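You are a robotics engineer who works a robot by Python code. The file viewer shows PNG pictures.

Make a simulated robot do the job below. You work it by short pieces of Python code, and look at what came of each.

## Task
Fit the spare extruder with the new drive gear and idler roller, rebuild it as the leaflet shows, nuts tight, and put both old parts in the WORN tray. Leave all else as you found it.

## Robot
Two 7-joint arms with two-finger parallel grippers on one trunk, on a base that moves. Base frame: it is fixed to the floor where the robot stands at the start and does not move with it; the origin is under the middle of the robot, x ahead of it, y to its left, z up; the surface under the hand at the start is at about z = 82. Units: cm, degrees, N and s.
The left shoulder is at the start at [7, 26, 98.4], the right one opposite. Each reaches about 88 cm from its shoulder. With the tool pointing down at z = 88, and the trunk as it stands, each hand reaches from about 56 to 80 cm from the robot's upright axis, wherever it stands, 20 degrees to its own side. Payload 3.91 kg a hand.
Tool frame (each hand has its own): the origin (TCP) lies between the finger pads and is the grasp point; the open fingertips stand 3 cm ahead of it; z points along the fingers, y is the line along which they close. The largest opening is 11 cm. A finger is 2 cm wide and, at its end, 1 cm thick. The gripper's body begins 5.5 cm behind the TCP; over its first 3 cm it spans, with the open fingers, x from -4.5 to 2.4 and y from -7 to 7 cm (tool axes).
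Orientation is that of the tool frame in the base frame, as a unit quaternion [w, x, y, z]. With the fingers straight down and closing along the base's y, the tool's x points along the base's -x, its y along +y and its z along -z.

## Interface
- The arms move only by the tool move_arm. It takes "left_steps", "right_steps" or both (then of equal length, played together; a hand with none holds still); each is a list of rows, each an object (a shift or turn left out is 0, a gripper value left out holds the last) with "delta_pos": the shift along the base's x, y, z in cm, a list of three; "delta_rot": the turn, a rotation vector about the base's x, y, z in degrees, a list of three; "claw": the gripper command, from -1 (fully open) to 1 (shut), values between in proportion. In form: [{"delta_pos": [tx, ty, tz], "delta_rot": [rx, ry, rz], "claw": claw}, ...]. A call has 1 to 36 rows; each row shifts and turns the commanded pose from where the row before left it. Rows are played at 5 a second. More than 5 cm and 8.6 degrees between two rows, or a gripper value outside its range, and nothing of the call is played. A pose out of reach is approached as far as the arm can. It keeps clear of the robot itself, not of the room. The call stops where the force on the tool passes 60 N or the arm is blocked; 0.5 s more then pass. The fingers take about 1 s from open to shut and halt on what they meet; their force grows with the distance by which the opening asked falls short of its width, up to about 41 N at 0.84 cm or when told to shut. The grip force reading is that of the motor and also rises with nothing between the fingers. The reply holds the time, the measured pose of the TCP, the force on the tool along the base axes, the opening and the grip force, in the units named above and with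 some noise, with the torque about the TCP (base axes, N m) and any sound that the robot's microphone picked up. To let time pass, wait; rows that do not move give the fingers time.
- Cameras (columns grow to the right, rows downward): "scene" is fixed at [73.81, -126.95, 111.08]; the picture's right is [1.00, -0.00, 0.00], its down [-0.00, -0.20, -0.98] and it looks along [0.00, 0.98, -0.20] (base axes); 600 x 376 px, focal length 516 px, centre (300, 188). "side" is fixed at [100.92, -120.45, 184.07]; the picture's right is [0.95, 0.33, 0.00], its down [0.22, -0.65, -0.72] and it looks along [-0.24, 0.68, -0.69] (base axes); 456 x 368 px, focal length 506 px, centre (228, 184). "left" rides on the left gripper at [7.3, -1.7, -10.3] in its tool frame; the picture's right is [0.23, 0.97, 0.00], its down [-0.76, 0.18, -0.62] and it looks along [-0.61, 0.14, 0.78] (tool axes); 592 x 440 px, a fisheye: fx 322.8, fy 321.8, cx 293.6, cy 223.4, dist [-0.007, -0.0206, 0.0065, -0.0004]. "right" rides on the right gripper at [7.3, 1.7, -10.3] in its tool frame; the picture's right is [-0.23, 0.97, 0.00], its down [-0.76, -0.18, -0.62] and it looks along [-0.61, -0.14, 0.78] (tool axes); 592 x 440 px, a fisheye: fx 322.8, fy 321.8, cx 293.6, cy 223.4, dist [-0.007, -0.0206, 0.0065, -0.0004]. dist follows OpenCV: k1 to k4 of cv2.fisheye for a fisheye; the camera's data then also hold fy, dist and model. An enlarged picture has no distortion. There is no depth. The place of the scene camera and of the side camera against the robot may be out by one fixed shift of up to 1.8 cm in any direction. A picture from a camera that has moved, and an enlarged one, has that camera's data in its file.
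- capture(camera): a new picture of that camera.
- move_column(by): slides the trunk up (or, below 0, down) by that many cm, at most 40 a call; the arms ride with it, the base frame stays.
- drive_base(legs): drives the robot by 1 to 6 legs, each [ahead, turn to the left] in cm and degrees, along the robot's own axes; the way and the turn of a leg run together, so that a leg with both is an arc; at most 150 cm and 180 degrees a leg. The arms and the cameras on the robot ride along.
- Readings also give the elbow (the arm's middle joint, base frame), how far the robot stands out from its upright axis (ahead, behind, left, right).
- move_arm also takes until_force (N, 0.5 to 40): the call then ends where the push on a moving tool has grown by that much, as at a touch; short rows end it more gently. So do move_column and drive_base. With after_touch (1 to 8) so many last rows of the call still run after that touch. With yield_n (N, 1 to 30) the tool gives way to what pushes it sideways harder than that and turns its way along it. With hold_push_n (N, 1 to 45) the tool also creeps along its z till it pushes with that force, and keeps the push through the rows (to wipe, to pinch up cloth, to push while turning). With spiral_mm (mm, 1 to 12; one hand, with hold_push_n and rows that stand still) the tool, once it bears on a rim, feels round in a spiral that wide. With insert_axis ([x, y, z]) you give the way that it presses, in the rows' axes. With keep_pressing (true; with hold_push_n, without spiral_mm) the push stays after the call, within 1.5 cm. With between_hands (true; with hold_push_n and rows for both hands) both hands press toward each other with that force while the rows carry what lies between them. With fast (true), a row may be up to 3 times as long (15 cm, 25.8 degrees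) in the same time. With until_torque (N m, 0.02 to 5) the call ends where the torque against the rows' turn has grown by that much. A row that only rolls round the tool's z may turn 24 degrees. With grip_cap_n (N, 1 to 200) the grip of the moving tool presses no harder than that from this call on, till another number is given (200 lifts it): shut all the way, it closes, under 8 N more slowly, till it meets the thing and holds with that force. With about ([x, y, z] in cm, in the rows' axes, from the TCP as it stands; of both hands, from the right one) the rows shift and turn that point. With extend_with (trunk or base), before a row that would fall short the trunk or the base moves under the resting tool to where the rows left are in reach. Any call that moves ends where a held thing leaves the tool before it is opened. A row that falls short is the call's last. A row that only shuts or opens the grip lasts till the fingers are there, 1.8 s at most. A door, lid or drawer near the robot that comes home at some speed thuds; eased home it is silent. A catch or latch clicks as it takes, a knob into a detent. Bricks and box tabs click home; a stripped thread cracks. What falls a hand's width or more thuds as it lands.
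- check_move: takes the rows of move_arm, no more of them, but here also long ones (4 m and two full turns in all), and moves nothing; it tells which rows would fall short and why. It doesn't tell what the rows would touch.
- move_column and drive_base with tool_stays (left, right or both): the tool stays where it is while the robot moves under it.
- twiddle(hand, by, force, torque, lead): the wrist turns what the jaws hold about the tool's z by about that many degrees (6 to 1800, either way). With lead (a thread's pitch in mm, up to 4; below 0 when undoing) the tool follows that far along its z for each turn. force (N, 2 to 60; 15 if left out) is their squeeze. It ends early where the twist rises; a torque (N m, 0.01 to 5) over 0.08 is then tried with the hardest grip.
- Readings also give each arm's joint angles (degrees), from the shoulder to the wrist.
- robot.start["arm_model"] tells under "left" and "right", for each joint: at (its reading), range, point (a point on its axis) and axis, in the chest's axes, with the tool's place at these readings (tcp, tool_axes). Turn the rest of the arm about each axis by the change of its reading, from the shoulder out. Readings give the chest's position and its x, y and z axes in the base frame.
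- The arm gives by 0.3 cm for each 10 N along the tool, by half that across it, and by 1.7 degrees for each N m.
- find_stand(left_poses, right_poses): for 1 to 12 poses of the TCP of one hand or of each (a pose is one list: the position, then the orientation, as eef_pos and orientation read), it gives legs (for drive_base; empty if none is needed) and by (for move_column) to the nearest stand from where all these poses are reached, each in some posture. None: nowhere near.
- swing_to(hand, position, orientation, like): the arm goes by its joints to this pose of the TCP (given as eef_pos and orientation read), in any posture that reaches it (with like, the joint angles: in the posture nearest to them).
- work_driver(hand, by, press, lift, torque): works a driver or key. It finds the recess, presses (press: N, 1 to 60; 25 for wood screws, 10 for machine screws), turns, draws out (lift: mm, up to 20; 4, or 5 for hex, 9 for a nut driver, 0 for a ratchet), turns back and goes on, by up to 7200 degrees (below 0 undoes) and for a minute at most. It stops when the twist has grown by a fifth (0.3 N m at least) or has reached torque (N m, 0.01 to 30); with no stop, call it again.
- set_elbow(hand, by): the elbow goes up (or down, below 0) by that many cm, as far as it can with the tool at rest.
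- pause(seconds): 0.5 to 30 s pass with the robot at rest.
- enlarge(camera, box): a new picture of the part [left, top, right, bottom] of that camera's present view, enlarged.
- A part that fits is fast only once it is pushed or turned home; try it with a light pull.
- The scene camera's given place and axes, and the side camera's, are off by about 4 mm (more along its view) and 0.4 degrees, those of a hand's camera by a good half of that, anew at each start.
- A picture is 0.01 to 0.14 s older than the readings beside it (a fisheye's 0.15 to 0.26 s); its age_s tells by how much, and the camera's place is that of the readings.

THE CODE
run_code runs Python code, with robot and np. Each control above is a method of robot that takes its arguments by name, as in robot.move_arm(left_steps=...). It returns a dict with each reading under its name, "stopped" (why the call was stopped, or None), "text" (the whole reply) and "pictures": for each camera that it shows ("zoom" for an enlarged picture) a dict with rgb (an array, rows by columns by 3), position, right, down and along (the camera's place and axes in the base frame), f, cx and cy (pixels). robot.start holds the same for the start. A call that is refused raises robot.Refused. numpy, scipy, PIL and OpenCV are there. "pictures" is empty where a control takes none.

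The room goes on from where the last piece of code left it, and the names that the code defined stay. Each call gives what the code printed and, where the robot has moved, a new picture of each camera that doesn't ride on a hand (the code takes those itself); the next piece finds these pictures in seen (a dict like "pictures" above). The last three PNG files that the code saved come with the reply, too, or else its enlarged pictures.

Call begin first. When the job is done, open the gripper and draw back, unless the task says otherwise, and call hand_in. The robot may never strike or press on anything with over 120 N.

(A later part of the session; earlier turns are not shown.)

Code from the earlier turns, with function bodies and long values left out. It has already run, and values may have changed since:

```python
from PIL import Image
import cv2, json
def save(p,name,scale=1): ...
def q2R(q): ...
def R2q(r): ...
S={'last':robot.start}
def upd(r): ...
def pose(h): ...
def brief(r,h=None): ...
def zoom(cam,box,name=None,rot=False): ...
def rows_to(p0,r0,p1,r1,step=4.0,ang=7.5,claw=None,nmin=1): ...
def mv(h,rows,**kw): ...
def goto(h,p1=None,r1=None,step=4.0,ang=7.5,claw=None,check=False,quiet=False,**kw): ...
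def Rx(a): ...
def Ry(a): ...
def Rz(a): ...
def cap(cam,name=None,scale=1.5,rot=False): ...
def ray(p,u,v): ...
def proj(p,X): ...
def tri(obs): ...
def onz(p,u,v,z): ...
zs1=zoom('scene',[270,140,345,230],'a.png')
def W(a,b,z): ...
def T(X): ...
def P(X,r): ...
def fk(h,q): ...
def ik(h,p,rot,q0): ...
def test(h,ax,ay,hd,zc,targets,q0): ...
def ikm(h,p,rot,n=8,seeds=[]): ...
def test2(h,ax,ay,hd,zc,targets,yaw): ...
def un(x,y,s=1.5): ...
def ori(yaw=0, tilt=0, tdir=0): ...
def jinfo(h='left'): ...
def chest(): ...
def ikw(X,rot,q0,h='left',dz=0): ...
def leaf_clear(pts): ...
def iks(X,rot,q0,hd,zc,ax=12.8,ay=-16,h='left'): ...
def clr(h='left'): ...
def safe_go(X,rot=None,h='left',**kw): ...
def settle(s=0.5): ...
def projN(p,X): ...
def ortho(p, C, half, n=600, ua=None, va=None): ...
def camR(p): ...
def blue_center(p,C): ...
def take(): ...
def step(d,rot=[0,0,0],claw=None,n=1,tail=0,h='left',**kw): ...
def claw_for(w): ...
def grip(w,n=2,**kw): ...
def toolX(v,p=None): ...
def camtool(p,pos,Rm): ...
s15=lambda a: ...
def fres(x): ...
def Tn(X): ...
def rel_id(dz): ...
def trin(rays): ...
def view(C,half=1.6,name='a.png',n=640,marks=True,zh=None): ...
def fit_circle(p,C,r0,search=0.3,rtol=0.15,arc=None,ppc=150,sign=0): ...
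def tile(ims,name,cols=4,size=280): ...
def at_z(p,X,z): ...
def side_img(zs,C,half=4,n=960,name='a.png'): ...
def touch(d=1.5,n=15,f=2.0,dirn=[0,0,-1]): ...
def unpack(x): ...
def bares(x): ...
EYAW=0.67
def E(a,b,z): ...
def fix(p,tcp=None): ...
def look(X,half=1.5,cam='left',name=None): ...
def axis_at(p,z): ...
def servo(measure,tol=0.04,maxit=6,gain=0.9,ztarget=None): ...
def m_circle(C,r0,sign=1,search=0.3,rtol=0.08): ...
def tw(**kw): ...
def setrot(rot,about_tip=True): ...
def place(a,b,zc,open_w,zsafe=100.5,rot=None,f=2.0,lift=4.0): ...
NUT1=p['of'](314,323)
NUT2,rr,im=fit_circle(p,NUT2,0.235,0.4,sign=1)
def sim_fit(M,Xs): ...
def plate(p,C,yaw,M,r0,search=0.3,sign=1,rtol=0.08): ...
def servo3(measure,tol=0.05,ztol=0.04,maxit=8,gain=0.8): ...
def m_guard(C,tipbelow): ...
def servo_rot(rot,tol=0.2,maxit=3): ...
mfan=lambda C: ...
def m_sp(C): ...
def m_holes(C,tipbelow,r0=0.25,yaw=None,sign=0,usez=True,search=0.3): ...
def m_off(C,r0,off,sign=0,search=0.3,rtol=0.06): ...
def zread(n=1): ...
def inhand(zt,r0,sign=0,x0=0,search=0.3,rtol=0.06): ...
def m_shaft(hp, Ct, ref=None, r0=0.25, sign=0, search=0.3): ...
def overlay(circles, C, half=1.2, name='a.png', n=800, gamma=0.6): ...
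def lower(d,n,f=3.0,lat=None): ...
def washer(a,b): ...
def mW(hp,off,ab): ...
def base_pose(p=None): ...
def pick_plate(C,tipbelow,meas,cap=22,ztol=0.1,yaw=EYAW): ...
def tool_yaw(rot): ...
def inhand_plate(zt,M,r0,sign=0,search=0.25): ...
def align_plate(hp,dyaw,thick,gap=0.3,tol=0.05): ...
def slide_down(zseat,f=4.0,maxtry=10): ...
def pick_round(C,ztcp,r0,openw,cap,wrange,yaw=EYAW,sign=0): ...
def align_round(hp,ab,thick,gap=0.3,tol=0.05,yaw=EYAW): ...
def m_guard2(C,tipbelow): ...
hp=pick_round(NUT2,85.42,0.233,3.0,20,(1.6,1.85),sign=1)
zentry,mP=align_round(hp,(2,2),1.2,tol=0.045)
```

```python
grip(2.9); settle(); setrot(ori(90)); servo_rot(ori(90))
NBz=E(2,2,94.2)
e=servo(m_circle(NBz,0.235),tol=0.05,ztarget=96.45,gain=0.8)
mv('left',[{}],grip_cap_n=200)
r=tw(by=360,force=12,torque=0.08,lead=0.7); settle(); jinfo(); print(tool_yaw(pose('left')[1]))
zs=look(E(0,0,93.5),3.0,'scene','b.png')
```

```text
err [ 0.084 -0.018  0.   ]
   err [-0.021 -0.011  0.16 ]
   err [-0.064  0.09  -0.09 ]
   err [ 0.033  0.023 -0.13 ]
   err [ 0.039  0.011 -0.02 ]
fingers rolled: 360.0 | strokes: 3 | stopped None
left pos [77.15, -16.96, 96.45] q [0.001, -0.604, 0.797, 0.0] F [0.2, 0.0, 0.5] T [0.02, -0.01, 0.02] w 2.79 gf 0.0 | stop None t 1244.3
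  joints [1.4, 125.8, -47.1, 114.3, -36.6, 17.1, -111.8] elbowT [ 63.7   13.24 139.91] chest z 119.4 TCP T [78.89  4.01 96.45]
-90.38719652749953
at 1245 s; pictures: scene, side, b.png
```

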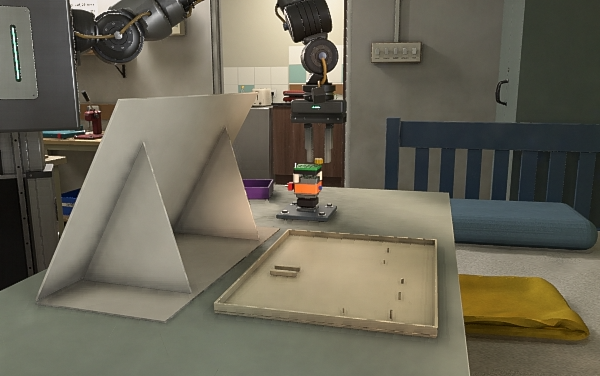

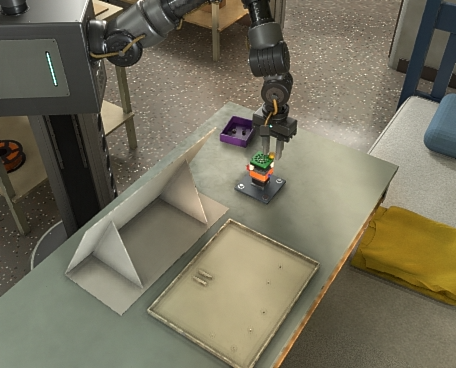

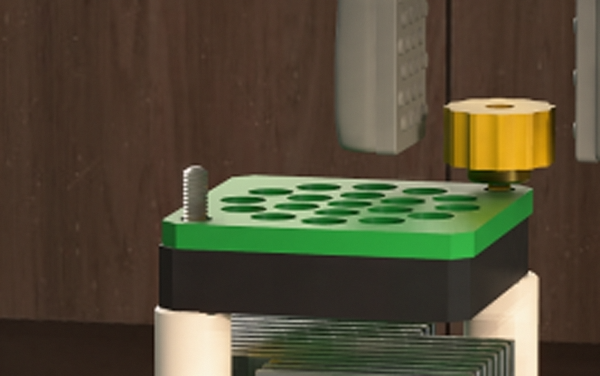

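```python
def back_to(yaw):
    grip(2.9,n=0); settle(); y=tool_yaw(pose('left')[1])
    j7=S['last']['left_joint angles'][6]
    if j7>90 and y<0: y+=360
    d=yaw-y; n=max(1,int(np.ceil(abs(d)/8)))
    step([0,0,0],[0,0,d],n=n); servo_rot(ori(yaw))
back_to(90)
e=servo(m_circle(E(2,2,94.13),0.235),tol=0.05,ztarget=96.35,gain=0.8)
r=tw(by=900,force=12,torque=0.08,lead=0.7); settle(); jinfo(); print(tool_yaw(pose('left')[1]))
zs=look(E(0,0,93.5),3.0,'scene','b.png')
```

```text
err [0.001 0.037 0.   ]
fingers rolled: 900.0 | strokes: 6 | stopped None
left pos [77.1, -16.82, 96.01] q [-0.002, -0.606, 0.796, 0.002] F [-0.5, -0.5, -0.7] T [-0.01, -0.02, 0.01] w 2.78 gf 0.1 | stop None t 1299.4
  joints [7.0, 122.0, -46.2, 113.5, -44.3, 16.1, -113.5] elbowT [ 63.98  15.05 137.62] chest z 119.4 TCP T [78.81  4.12 96.02]
-90.1353677236763
at 1300 s; pictures: scene, side, b.png
```

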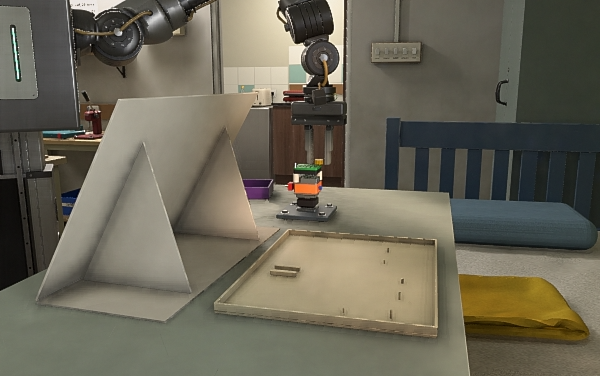

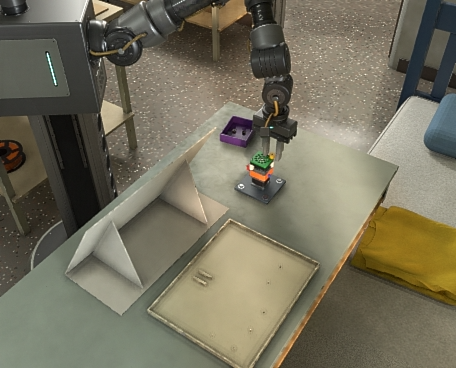

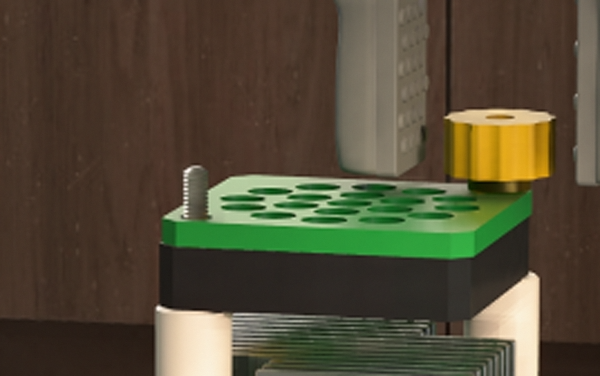

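```python
back_to(90)
e=servo(m_circle(E(2,2,93.96),0.235),tol=0.05,ztarget=96.2,gain=0.8)
r=tw(by=720,force=12,torque=0.06,lead=0.7); settle(); jinfo(); print(tool_yaw(pose('left')[1]))
zs=look(E(0,0,93.5),3.0,'scene','b.png')
```

```text
err [0.015 0.028 0.14 ]
   err [-0.114  0.049  0.11 ]
   err [ 0.138 -0.056 -0.19 ]
   err [-0.049  0.052  0.12 ]
   err [ 0.041  0.06  -0.07 ]
   err [-0.058 -0.017  0.09 ]
   err [ 0.047 -0.055 -0.15 ]
fingers rolled: 168.0 | strokes: 3 | stopped: the twist at the wrist rose to the torque asked for | stopped the twist at the wrist rose to the torque asked for
left pos [77.25, -16.89, 96.27] q [0.002, 0.913, -0.408, -0.001] F [0.3, 0.2, -0.4] T [-0.01, 0.01, -0.01] w 2.72 gf 0.1 | stop the twist at the wrist rose to the torque asked for t 1334.2
  joints [13.1, 119.3, -46.3, 113.1, -50.8, 15.3, -57.8] elbowT [ 63.55  16.83 135.93] chest z 119.4 TCP T [78.97  4.09 96.27]
-32.857699299648836
at 1335 s; pictures: scene, side, b.png
```

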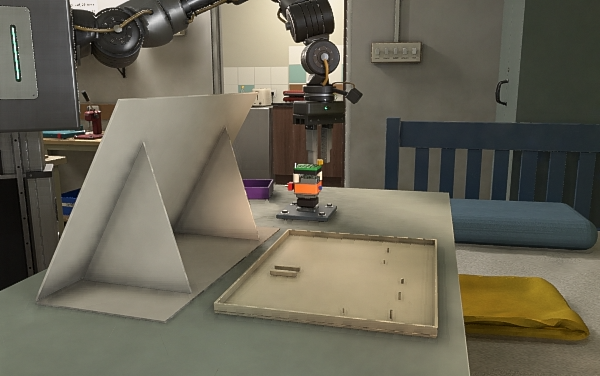

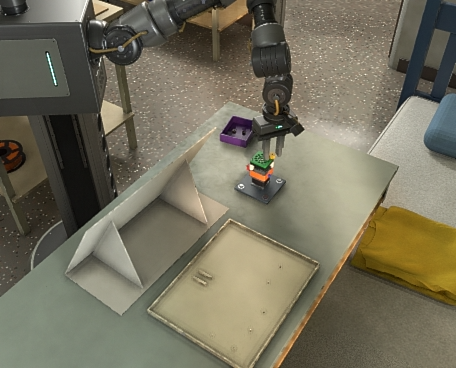

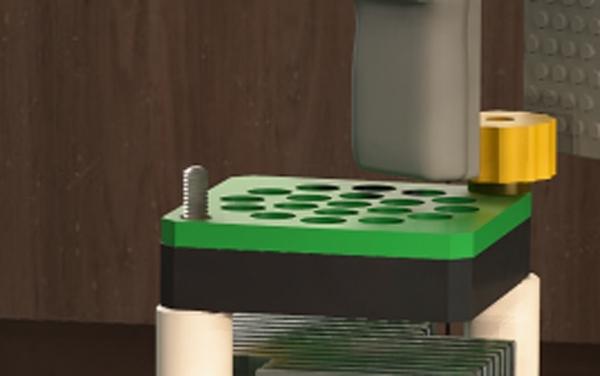

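```python
grip(3.0); step([0,0,3.5],n=5); settle(); setrot(ori(EYAW))
NUT1[2]=83.2
hp=pick_round(NUT1,85.42,0.233,3.0,20,(1.6,1.85),sign=1)
assert abs(hp[1])<0.06
zentry,mP=align_round(hp-np.array([0.04,0,0]),(-2,-2),1.2,tol=0.045); brief(S['last'],'left')
zs=look(E(0,0,93.5),3.0,'scene','b.png')
```

```text
T [69.73 26.32 99.23] F [-0.2, 0.1, -0.6] w 3.0 j [37, 138, -89, 108, -42, 23, -56] elb [50.0, 24.0, 140.0] clr 33.5 cz 119.4 None
T [70.43 26.04 88.07] F [-1.4, -0.4, -0.5] w 3.0 j [44, 125, -103, 104, -34, 13, -55] elb [55.0, 26.0, 133.0] clr 33.4 cz 119.4 None
   err [-0.479 -0.047  0.   ]
   err [0.015 0.088 0.   ]
rot [-0.099  0.128  0.075]
   err [0.258 0.201 0.01 ]
   err [-0.043 -0.022 -0.12 ]
   err [0.068 0.009 0.09 ]
   err [ 0.052  0.016 -0.15 ]
   err [-0.047 -0.033  0.03 ]
   err [-0.057 -0.027  0.03 ]
   err [0.052 0.108 0.09 ]
left pos [74.26, 6.61, 85.33] q [-0.001, 0.992, -0.128, 0.001] F [-0.6, 0.2, -1.1] T [0.02, 0.03, -0.04] w 3.0 gf 0.1 | stop None t 1352.7
left pos [74.27, 6.63, 85.31] q [-0.001, 0.992, -0.128, 0.001] F [0.7, -1.0, 0.9] T [0.0, 0.01, 0.05] w 1.71 gf 17.3 | stop None t 1354.6
in hand [ 0.046 -0.005  2.132] 0.2360755921052632
T [70.09 25.88 99.36] F [-0.4, -0.3, 0.0] w 1.71 j [37, 138, -88, 108, -42, 23, -56] elb [50.0, 24.0, 140.0] clr 33.5 cz 119.35 None
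T [74.46  0.23 99.14] F [-0.5, -0.2, 0.3] w 1.71 j [16, 122, -39, 124, -56, 14, -14] elb [62.0, 17.0, 137.0] clr 14.2 cz 119.3 None
rot [ 0.114 -0.015 -0.039]
   err [-0.008 -0.058 -0.086] k 0.9981 yaw 0.99
   err [-0.116 -0.092 -0.073] k 0.9978 yaw 0.97
   err [-0.011  0.049 -0.014] k 1.0018 yaw 1.00
   err [-0.006 -0.038  0.011] k 0.9976 yaw 0.97
left pos [72.17, -19.74, 97.03] q [0.001, 0.992, -0.127, 0.0] F [0.1, 0.5, 0.7] T [0.01, 0.01, 0.0] w 1.71 gf 17.1 | stop None t 1369.5
at 1370 s; pictures: scene, side, a.png, b.png
```

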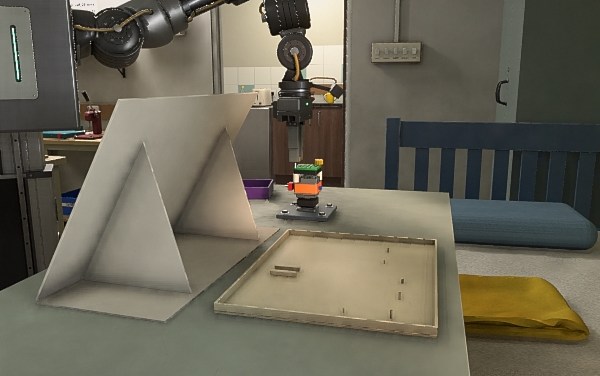

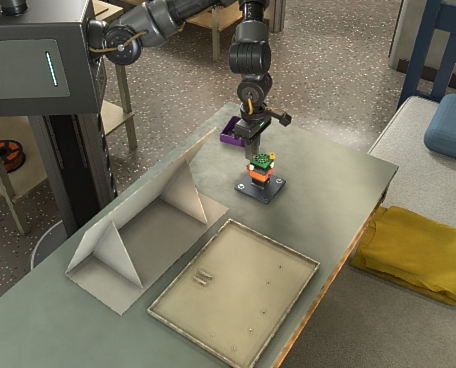

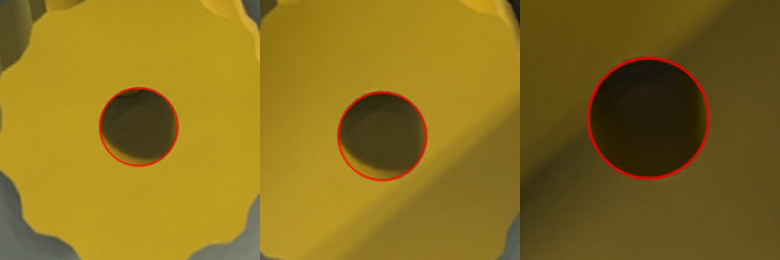

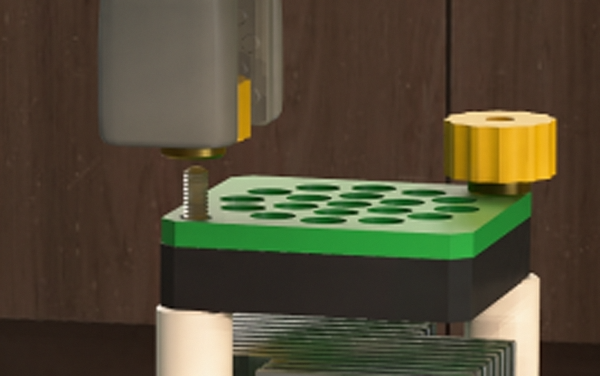

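```python
print('entry',zentry,'thread start about',92.72+0.3+1.2+hp[2])
st=lower(1.3,15,4.0,W(0.03,0,0))
zs=look(E(0,0,93.5),3.0,'scene','b.png')
```

```text
entry 96.85194576895255 thread start about 96.35194576895255
STOP: stopped in row 11 (left hand): the force on the tool changed by as much as was asked; the commanded pose now lies on the row's line, as far along as the tool got
lower: z 96.34 T [74.847 -0.093] meanF [-0.043  0.61   0.47 ] stopped True
at 1373 s; pictures: scene, side, b.png
```

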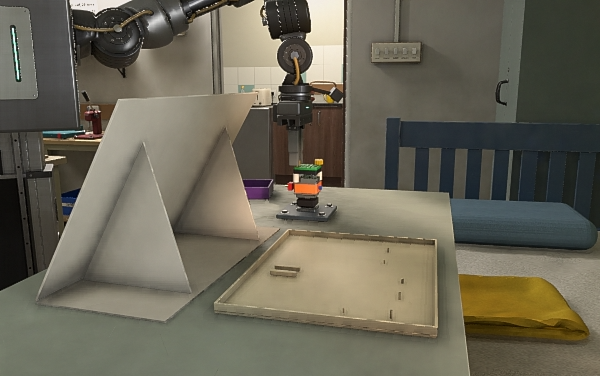

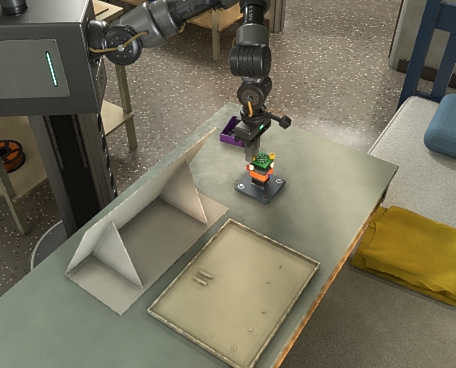

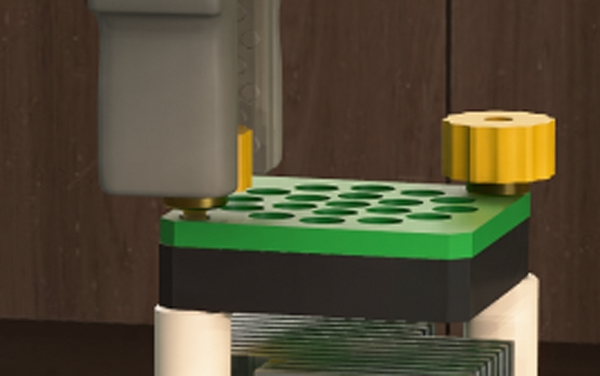

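```python
grip(2.9); back_to(160)
e=servo(m_circle(E(-2,-2,94.2),0.235),tol=0.05,ztarget=96.45,gain=0.8); jinfo()
mv('left',[{}],grip_cap_n=200)
r=tw(by=360,force=12,torque=0.08,lead=0.7); settle(); jinfo(); print(tool_yaw(pose('left')[1]))
zs=look(E(0,0,93.5),3.0,'scene','b.png')
```

```text
err [0.082 0.072 0.18 ]
   err [0.048 0.039 0.01 ]
   err [-0.075  0.011  0.09 ]
   err [ 0.159 -0.056 -0.05 ]
   err [ 0.028  0.021 -0.13 ]
   err [-0.076  0.01   0.   ]
   err [-0.082  0.01   0.   ]
  joints [20.6, 114.2, -40.4, 123.2, -63.1, 9.6, 144.8] elbowT [ 63.86  18.23 132.79] chest z 119.23 TCP T [75.    0.04 96.45]
fingers rolled: 360.0 | strokes: 3 | stopped None
left pos [72.42, -19.8, 96.35] q [-0.002, 0.952, -0.306, -0.002] F [-0.1, -0.2, 0.2] T [0.01, -0.02, 0.02] w 2.8 gf 0.0 | stop None t 1406.8
  joints [15.3, 116.9, -39.7, 123.6, -57.6, 9.9, -34.7] elbowT [ 63.8   17.34 134.6 ] chest z 119.23 TCP T [75.08  0.01 96.35]
-20.337405283032584
at 1407 s; pictures: scene, side, b.png
```

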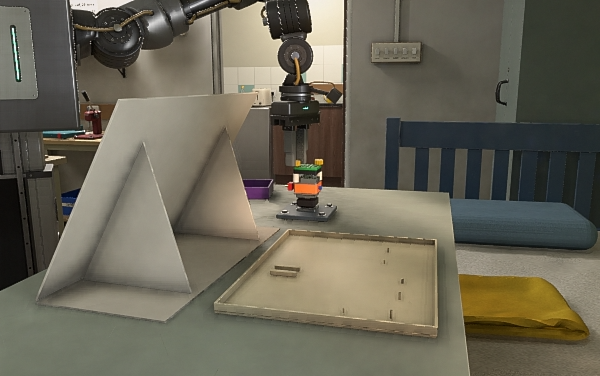

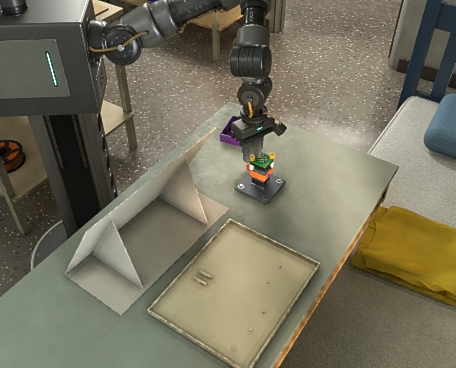

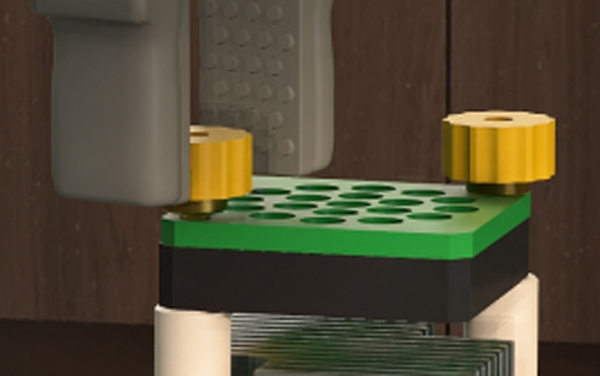

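```python
back_to(160)
e=servo(m_circle(E(-2,-2,94.13),0.235),tol=0.05,ztarget=96.38,gain=0.7,maxit=8)
r=tw(by=900,force=12,torque=0.08,lead=0.7); settle(); print(tool_yaw(pose('left')[1]))
if not r['stopped']:
    back_to(160)
    e=servo(m_circle(E(-2,-2,93.96),0.235),tol=0.05,ztarget=96.22,gain=0.7,maxit=8)
    r=tw(by=540,force=12,torque=0.06,lead=0.7); settle(); print(tool_yaw(pose('left')[1]))
zs=look(E(0,0,93.5),3.0,'scene','b.png')
```

```text
err [-0.114 -0.002  0.09 ]
   err [ 0.042 -0.01  -0.06 ]
fingers rolled: 900.0 | strokes: 6 | stopped None
left pos [72.26, -19.92, 96.24] q [0.006, 0.952, -0.306, 0.002] F [-0.6, -0.8, 0.0] T [0.02, 0.01, -0.01] w 2.81 gf 0.1 | stop None t 1464.0
-20.335591873623404
   err [-0.095  0.047  0.04 ]
   err [-0.008 -0.017  0.07 ]
fingers rolled: 196.0 | strokes: 3 | stopped: the twist at the wrist rose to the torque asked for | stopped the twist at the wrist rose to the torque asked for
left pos [72.4, -19.75, 96.1] q [0.0, 0.999, 0.041, 0.001] F [-0.3, 0.3, 0.4] T [-0.05, 0.0, -0.03] w 2.79 gf 0.0 | stop the twist at the wrist rose to the torque asked for t 1493.3
20.000337826664996
at 1494 s; pictures: scene, side, b.png
```

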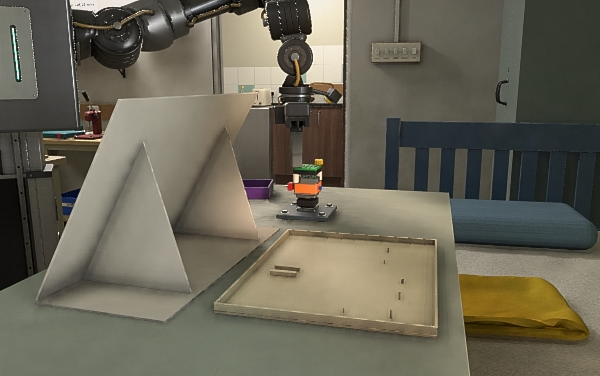

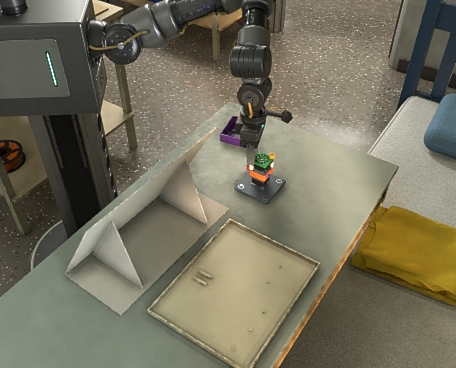

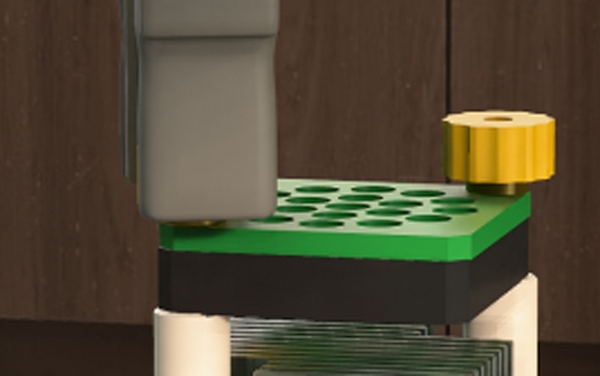

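```python
grip(2.9); back_to(60)
NAt=E(-2,-2,93.9)
e=servo(m_circle(NAt,0.235),tol=0.05,ztarget=96.1,gain=0.7,maxit=8)
pA0=view(E(-1,-1,93.9),3.0,'a.png')
r=mv('left',[{'claw':1.0},{},{}],grip_cap_n=200); r=settle(); brief(r,'left')
def tq(n=3):
    v=[];F=[]
    for _ in range(n):
        r=settle(); v.append(r['left_wrist_torque']); F.append(r['left_mean force'])
    return np.mean(v,0),np.mean(F,0)
print(tq())
for i in range(8):
    step([0,0,0],[0,0,-3]); tt,F=tq(); print(round(tool_yaw(pose('left')[1]),1),tt,F,S['last']['left_width'],[l for l in S['last']['text'].split('\n') if 'sound' in l.lower()])
    if abs(tt[2])>0.2: break
```

```text
err [-0.066  0.009 -0.05 ]
   err [-0.043 -0.107 -0.07 ]
   err [0.068 0.079 0.06 ]
   err [ 0.09  -0.025  0.08 ]
   err [-0.024 -0.066 -0.06 ]
   err [-0.023 -0.058 -0.06 ]
   err [-0.057  0.047 -0.1  ]
   err [0.034 0.079 0.05 ]
   err [0.038 0.07  0.05 ]
left pos [72.28, -19.74, 96.03] q [0.004, 0.924, 0.383, -0.003] F [1.0, -1.1, -0.8] T [-0.02, -0.02, 0.0] w 1.66 gf 41.1 | stop None t 1509.8
(array([-0.037, -0.02 ,  0.01 ]), array([ 0.863, -1.47 ,  0.003]))
57.2 [-0.013  0.007  0.03 ] [-0.097 -0.107  0.577] 1.66 []
54.3 [0.047 0.007 0.027] [2.923 0.103 0.9  ] 1.66 []
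51.3 [0.017 0.013 0.033] [ 0.22  -0.027  0.51 ] 1.66 []
48.3 [-0.007 -0.013  0.043] [-0.267  0.213  0.237] 1.66 []
45.6 [0.013 0.01  0.04 ] [-0.147  0.007  0.297] 1.66 []
42.5 [0.    0.003 0.03 ] [-0.067 -0.12   0.047] 1.66 []
39.2 [-0.043 -0.017  0.01 ] [-0.143  2.87   0.43 ] 1.66 []
36.0 [-0.083 -0.05   0.003] [-0.183  2.83   0.403] 1.66 []
at 1527 s; pictures: scene, side, a.png
```

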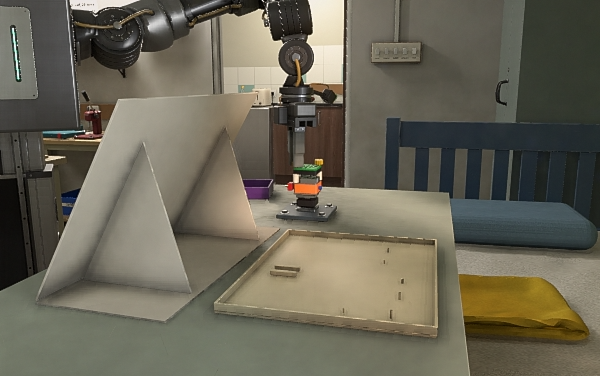

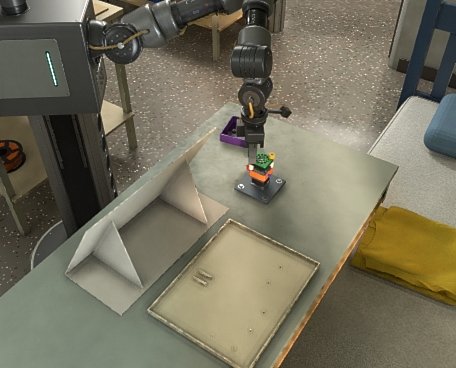

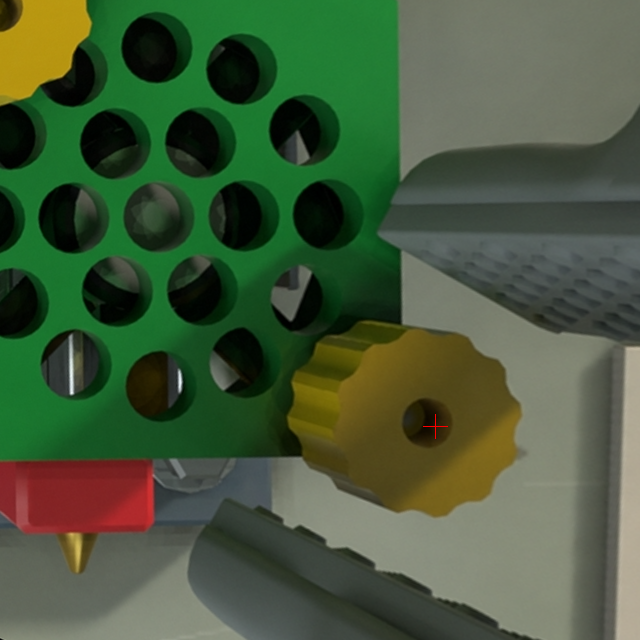

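```python
def tighten_steps(dstep,ymin,tmax):
    while tool_yaw(pose('left')[1])-dstep>ymin:
        r=step([0,0,0],[0,0,-dstep]); snd=[l for l in r['text'].split('\n') if 'sound' in l.lower() or 'heard' in l.lower()]
        tt,F=tq(3); print(round(tool_yaw(pose('left')[1]),1),'Tz %.3f'%tt[2],'F',F,'w',S['last']['left_width'],snd)
        if abs(tt[2])>tmax: return True
    return False
print(tighten_steps(6,-25,0.2))
p=view(E(-1,-1,93.9),3.0,'a.png'); zs=look(E(0,0,93.5),3.0,'scene','b.png')
```

```text
30.1 Tz -0.010 F [-0.08  -0.393  0.453] w 1.66 []
24.2 Tz 0.027 F [-0.193  2.647  0.487] w 1.66 []
18.3 Tz 0.040 F [-0.457  0.607  0.413] w 1.66 []
12.3 Tz 0.020 F [-2.687  0.477  0.033] w 1.66 []
6.4 Tz 0.023 F [-0.187  0.003  0.05 ] w 1.65 []
0.5 Tz 0.020 F [-0.027  2.82   0.39 ] w 1.65 []
-5.9 Tz 0.043 F [-0.317  0.097  0.35 ] w 1.65 []
-11.7 Tz 0.033 F [-0.197  0.093  0.547] w 1.65 []
-17.7 Tz 0.043 F [-0.67   2.697  0.13 ] w 1.65 []
-23.6 Tz 0.023 F [-0.103  0.213  0.393] w 1.65 []
False
at 1548 s; pictures: scene, side, a.png, b.png
```

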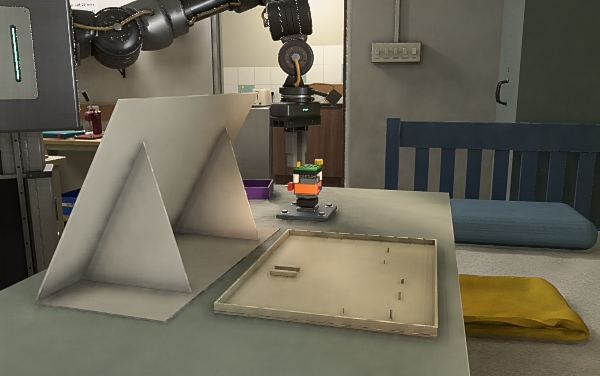

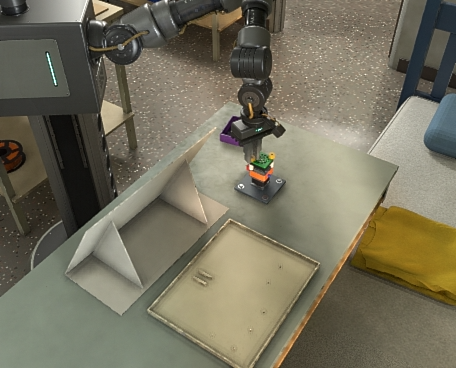

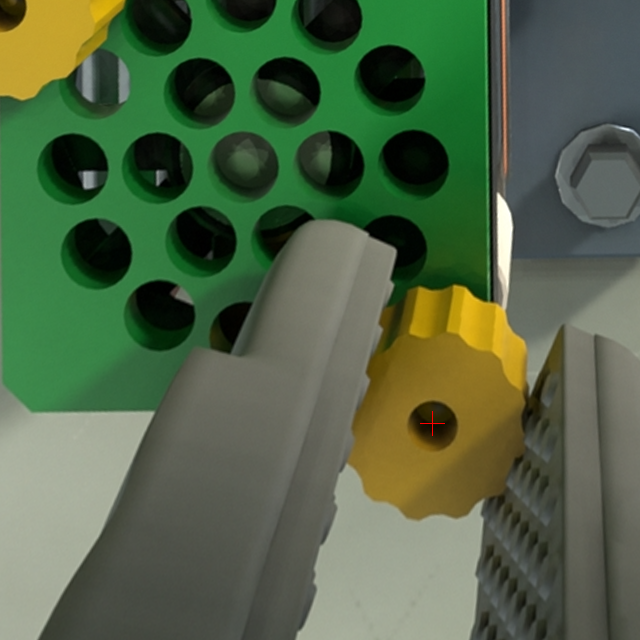

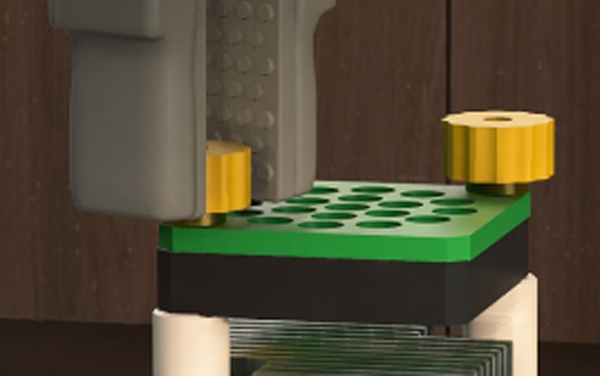

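```python
grip(2.9); back_to(-15+120); back_to(105)
step([0,0,3.0],n=4); settle()
def cmp_start(name='a.png'):
    z=zoom('scene',[270,140,345,230])
    a=zs1['rgb'].astype(np.uint8)[60:260,190:390]; b=z['rgb'].astype(np.uint8)[60:260,190:390]
    A=cv2.resize(a,None,fx=3,fy=3,interpolation=cv2.INTER_CUBIC); B=cv2.resize(b,None,fx=3,fy=3,interpolation=cv2.INTER_CUBIC)
    Image.fromarray(np.hstack([A,B])).save(name)
    out={}
    for nm,(x0,y0,x1,y1) in {'nutA':(40,22,86,58),'nutB':(136,14,180,48),'guard':(85,38,135,75),'housing':(60,115,160,170),'red':(15,110,55,155)}.items():
        ta=a[y0:y1,x0:x1].astype(np.float32); tb=b[y0:y1,x0:x1].astype(np.float32)
        ga=cv2.GaussianBlur(ta[...,1]-ta[...,2]*0.5,(0,0),1); gb=cv2.GaussianBlur(tb[...,1]-tb[...,2]*0.5,(0,0),1)
        try:
            _,Wm=cv2.findTransformECC(ga,gb,np.eye(2,3,dtype=np.float32),cv2.MOTION_TRANSLATION,(3,100,1e-5)); out[nm]=np.round(np.array([Wm[0,2],-Wm[1,2]])*110/z['f'],3)
        except Exception as ex: out[nm]=None
    print('shift now-start (right, up) cm',out)
cmp_start()
```

```text
shift now-start (right, up) cm {'nutA': array([-0.003, -0.02 ], dtype=float32), 'nutB': array([-0.02 , -0.001], dtype=float32), 'guard': array([-0.037,  0.003], dtype=float32), 'housing': array([-0.012, -0.002], dtype=float32), 'red': array([-0.009,  0.001], dtype=float32)}
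at 1558 s; pictures: scene, side, a.png
```

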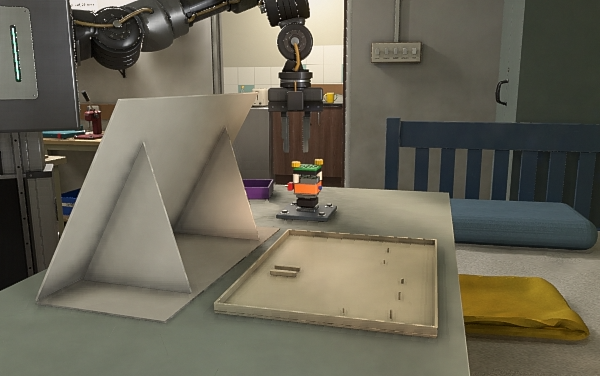

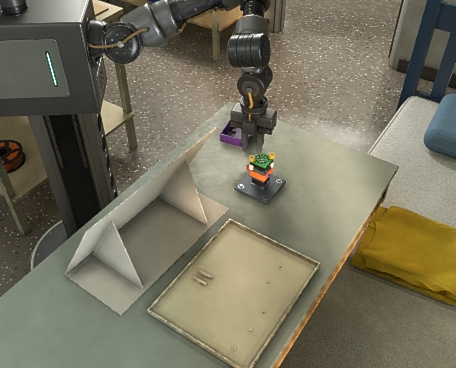

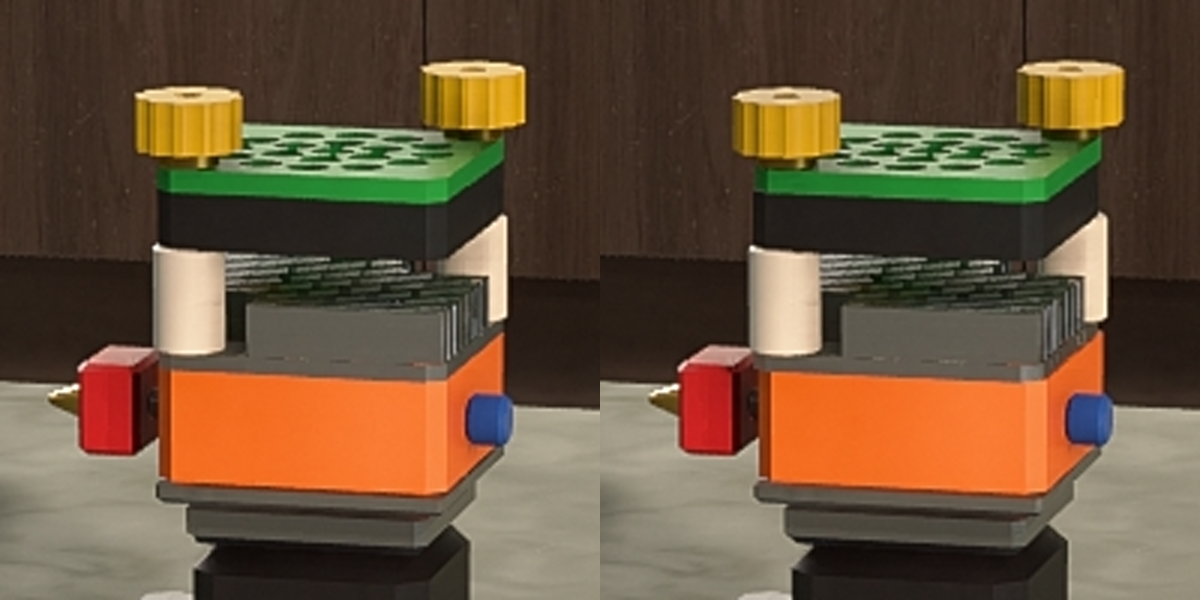

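```python
r=step([0,0,96.15-pose('left')[0][2]],n=6,until_force=3)
e=servo(m_circle(NAt,0.235),tol=0.05,ztarget=96.1,gain=0.7,maxit=8)
r=mv('left',[{'claw':1.0},{},{}],grip_cap_n=200); r=settle(); brief(r,'left')
def extra(r): return r['text'].split('chest axes')[1].split('\n',1)[1:] 
def torque_probe(lim,deg=12,n=6):
    y0=tool_yaw(pose('left')[1])
    r=upd(robot.move_arm(left_steps=[{'delta_rot':[0,0,-deg/n]}]*n,until_torque=lim)); st=r['stopped']; T1=r['left_wrist_torque']; ex=extra(r)
    r=settle(); print('limit',lim,'turned %.1f'%(y0-tool_yaw(pose('left')[1])),'T',T1,r['left_wrist_torque'],'stop:',st and st[:90],ex)
    return bool(st)
for lim in [0.06,0.1,0.15]:
    if not torque_probe(lim): break
```

```text
err [-0.053 -0.033 -0.24 ]
   err [ 0.024  0.095 -0.11 ]
   err [-0.009 -0.041  0.11 ]
left pos [72.21, -19.78, 96.0] q [-0.001, 0.708, 0.706, 0.001] F [-0.2, 1.1, -0.5] T [-0.06, 0.02, -0.04] w 1.65 gf 41.0 | stop None t 1563.9
limit 0.06 turned 0.3 T [-0.01, 0.03, -0.04] [-0.04, 0.01, -0.07] stop: stopped in row 2 (left hand): the torque grew by the amount asked; the commanded pose is n ['stopped in row 2 (left hand): the torque grew by the amount asked; the commanded pose is now the measured one']
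limit 0.1 turned 0.8 T [-0.02, 0.0, -0.03] [0.02, 0.01, -0.02] stop: stopped in row 2 (left hand): the torque grew by the amount asked; the commanded pose is n ['stopped in row 2 (left hand): the torque grew by the amount asked; the commanded pose is now the measured one']
limit 0.15 turned 1.8 T [0.02, 0.02, -0.06] [-0.01, 0.01, 0.01] stop: stopped in row 3 (left hand): the torque grew by the amount asked; the commanded pose is n ['stopped in row 3 (left hand): the torque grew by the amount asked; the commanded pose is now the measured one']
at 1568 s; pictures: scene, side, 2088_zoom.png, 2091_zoom.png, 2094_zoom.png
```

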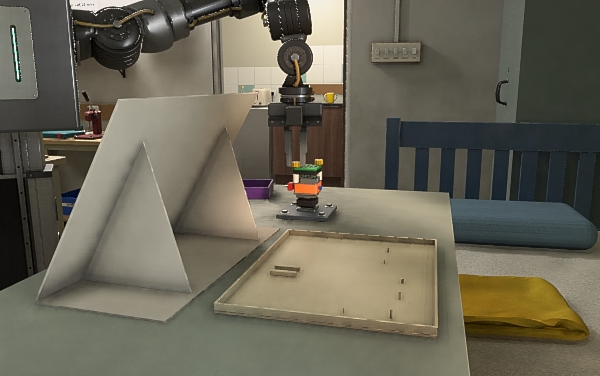

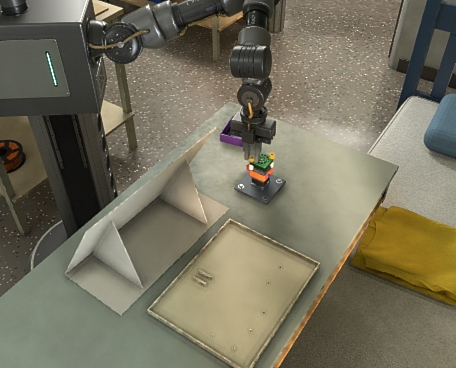

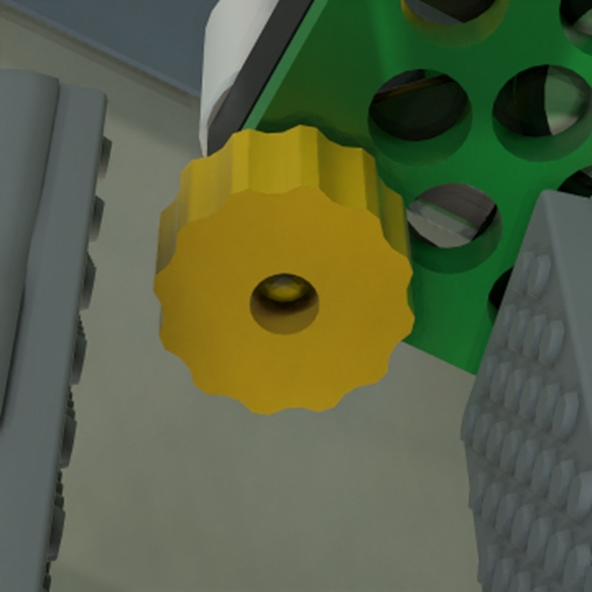

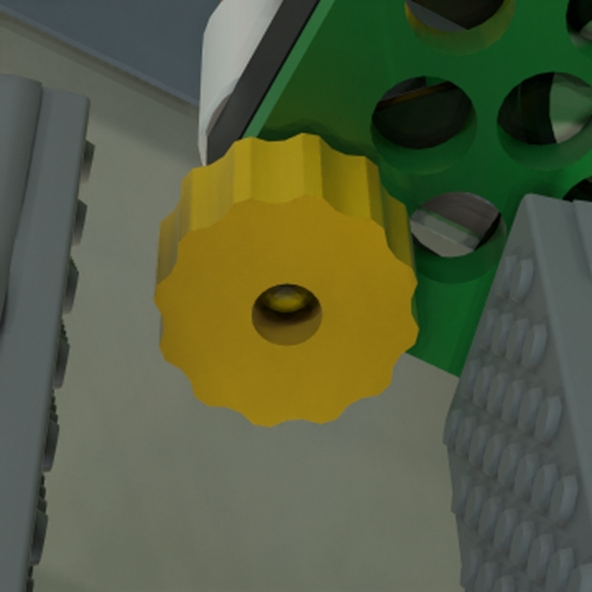

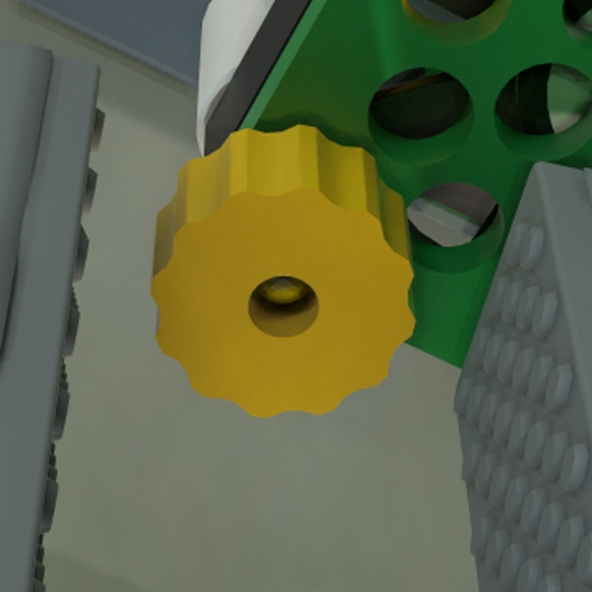

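```python
torque_probe(0.22,deg=4,n=4)
grip(3.0); step([0,0,3.0],n=4); settle()
NBt=E(2,2,93.9)
safe_go(NBt+[0,0,5],ori(105))
servo(m_circle(NBt,0.235),tol=0.1)
r=step([0,0,96.15-pose('left')[0][2]],n=6,until_force=3); servo_rot(ori(105))
e=servo(m_circle(NBt,0.235),tol=0.05,ztarget=96.1,gain=0.7,maxit=8)
r=mv('left',[{'claw':1.0},{},{}],grip_cap_n=200); r=settle(); brief(r,'left')
for lim in [0.06,0.1,0.15]:
    if not torque_probe(lim,deg=30,n=15): break
```

```text
limit 0.22 turned 4.0 T [-0.01, -0.09, 0.14] [0.0, -0.03, 0.09] stop: None []
T [78.92  4.17 99.06] F [-0.8, 0.2, 0.8] w 2.99 j [24, 117, -44, 113, -64, 16, 78] elb [62.0, 19.0, 134.0] clr 18.3 cz 119.32 None
   err [-0.049 -0.198  0.   ]
   err [0.033 0.024 0.   ]
   err [0.182 0.044 0.1  ]
   err [ 0.096 -0.026 -0.07 ]
   err [-0.024  0.098  0.21 ]
   err [-0.037  0.084  0.1  ]
   err [-0.009 -0.018 -0.13 ]
   err [-0.011 -0.022 -0.13 ]
   err [ 0.007 -0.077 -0.08 ]
   err [0.053 0.086 0.07 ]
   err [-0.069  0.045  0.09 ]
left pos [77.08, -17.01, 96.0] q [-0.001, 0.709, 0.705, 0.002] F [-1.4, -0.1, 0.2] T [-0.01, 0.04, -0.01] w 1.62 gf 40.8 | stop None t 1586.6
limit 0.06 turned 0.5 T [-0.01, 0.01, -0.03] [0.03, 0.03, -0.03] stop: stopped in row 2 (left hand): the torque grew by the amount asked; the commanded pose is n ['stopped in row 2 (left hand): the torque grew by the amount asked; the commanded pose is now the measured one']
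limit 0.1 turned 1.5 T [-0.02, -0.05, -0.06] [-0.04, 0.07, -0.05] stop: stopped in row 3 (left hand): the torque grew by the amount asked; the commanded pose is n ['stopped in row 3 (left hand): the torque grew by the amount asked; the commanded pose is now the measured one']
limit 0.15 turned 29.6 T [-0.02, -0.01, 0.08] [-0.04, -0.03, 0.01] stop: None []
at 1595 s; pictures: scene, side, 2137_zoom.png, 2140_zoom.png, 2143_zoom.png
```

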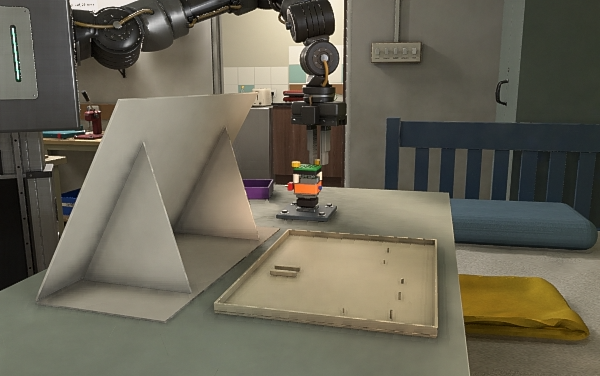

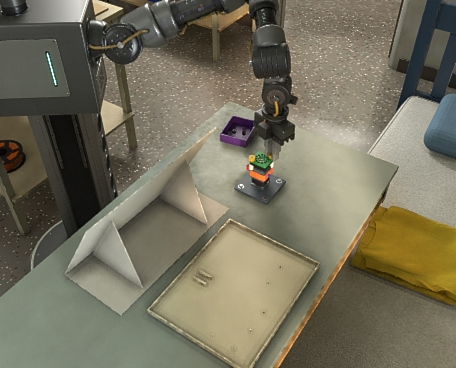

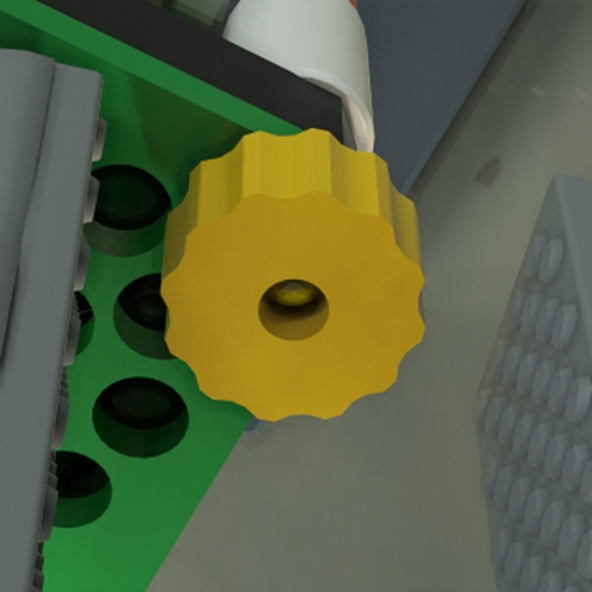

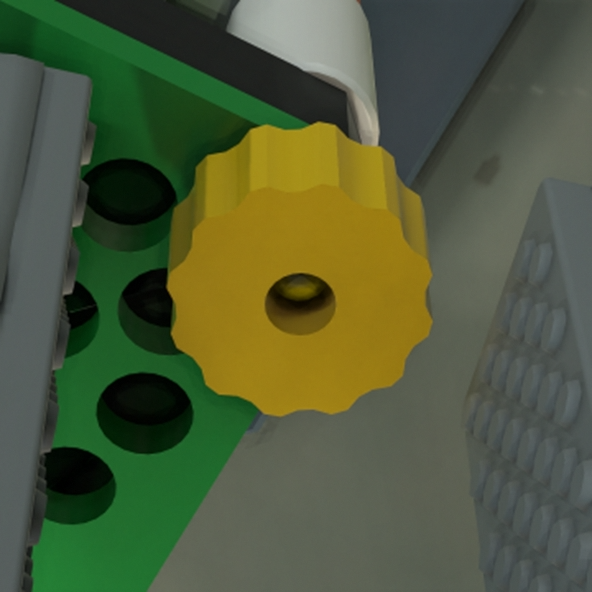

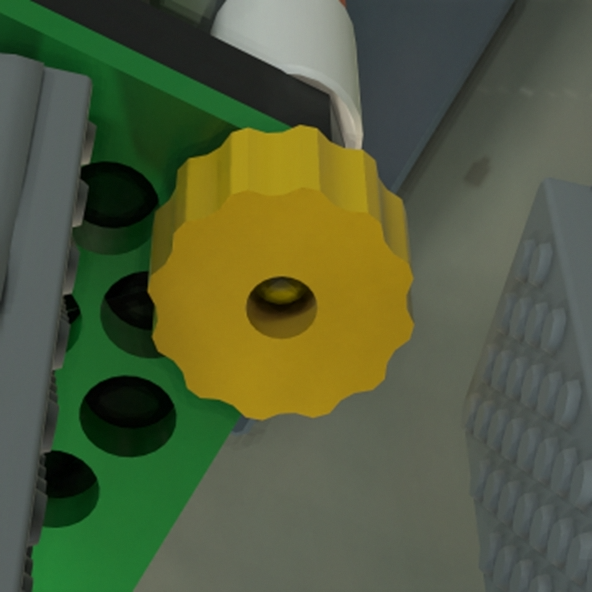

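```python
grip(2.9); back_to(105)
e=servo(m_circle(NBt,0.235),tol=0.05,ztarget=96.1,gain=0.7,maxit=8)
r=tw(by=150,force=25,torque=0.18,lead=0.7); settle(); print(tool_yaw(pose('left')[1]))
step([0,0,3.0],n=4); settle(); cmp_start()
```

```text
err [-0.019  0.113  0.01 ]
   err [ 0.03  -0.023  0.01 ]
fingers rolled: 150.0 | strokes: 2 | stopped None
left pos [77.17, -16.81, 96.02] q [0.001, 0.865, -0.502, -0.002] F [-0.1, 0.0, -0.4] T [0.01, -0.04, 0.0] w 2.74 gf 0.0 | stop None t 1611.2
-44.957463361523764
shift now-start (right, up) cm {'nutA': array([-0.009, -0.011], dtype=float32), 'nutB': array([-0.031, -0.021], dtype=float32), 'guard': array([-0.023, -0.007], dtype=float32), 'housing': array([-0.017, -0.005], dtype=float32), 'red': array([-0.007,  0.   ], dtype=float32)}
at 1613 s; pictures: scene, side, a.png
```

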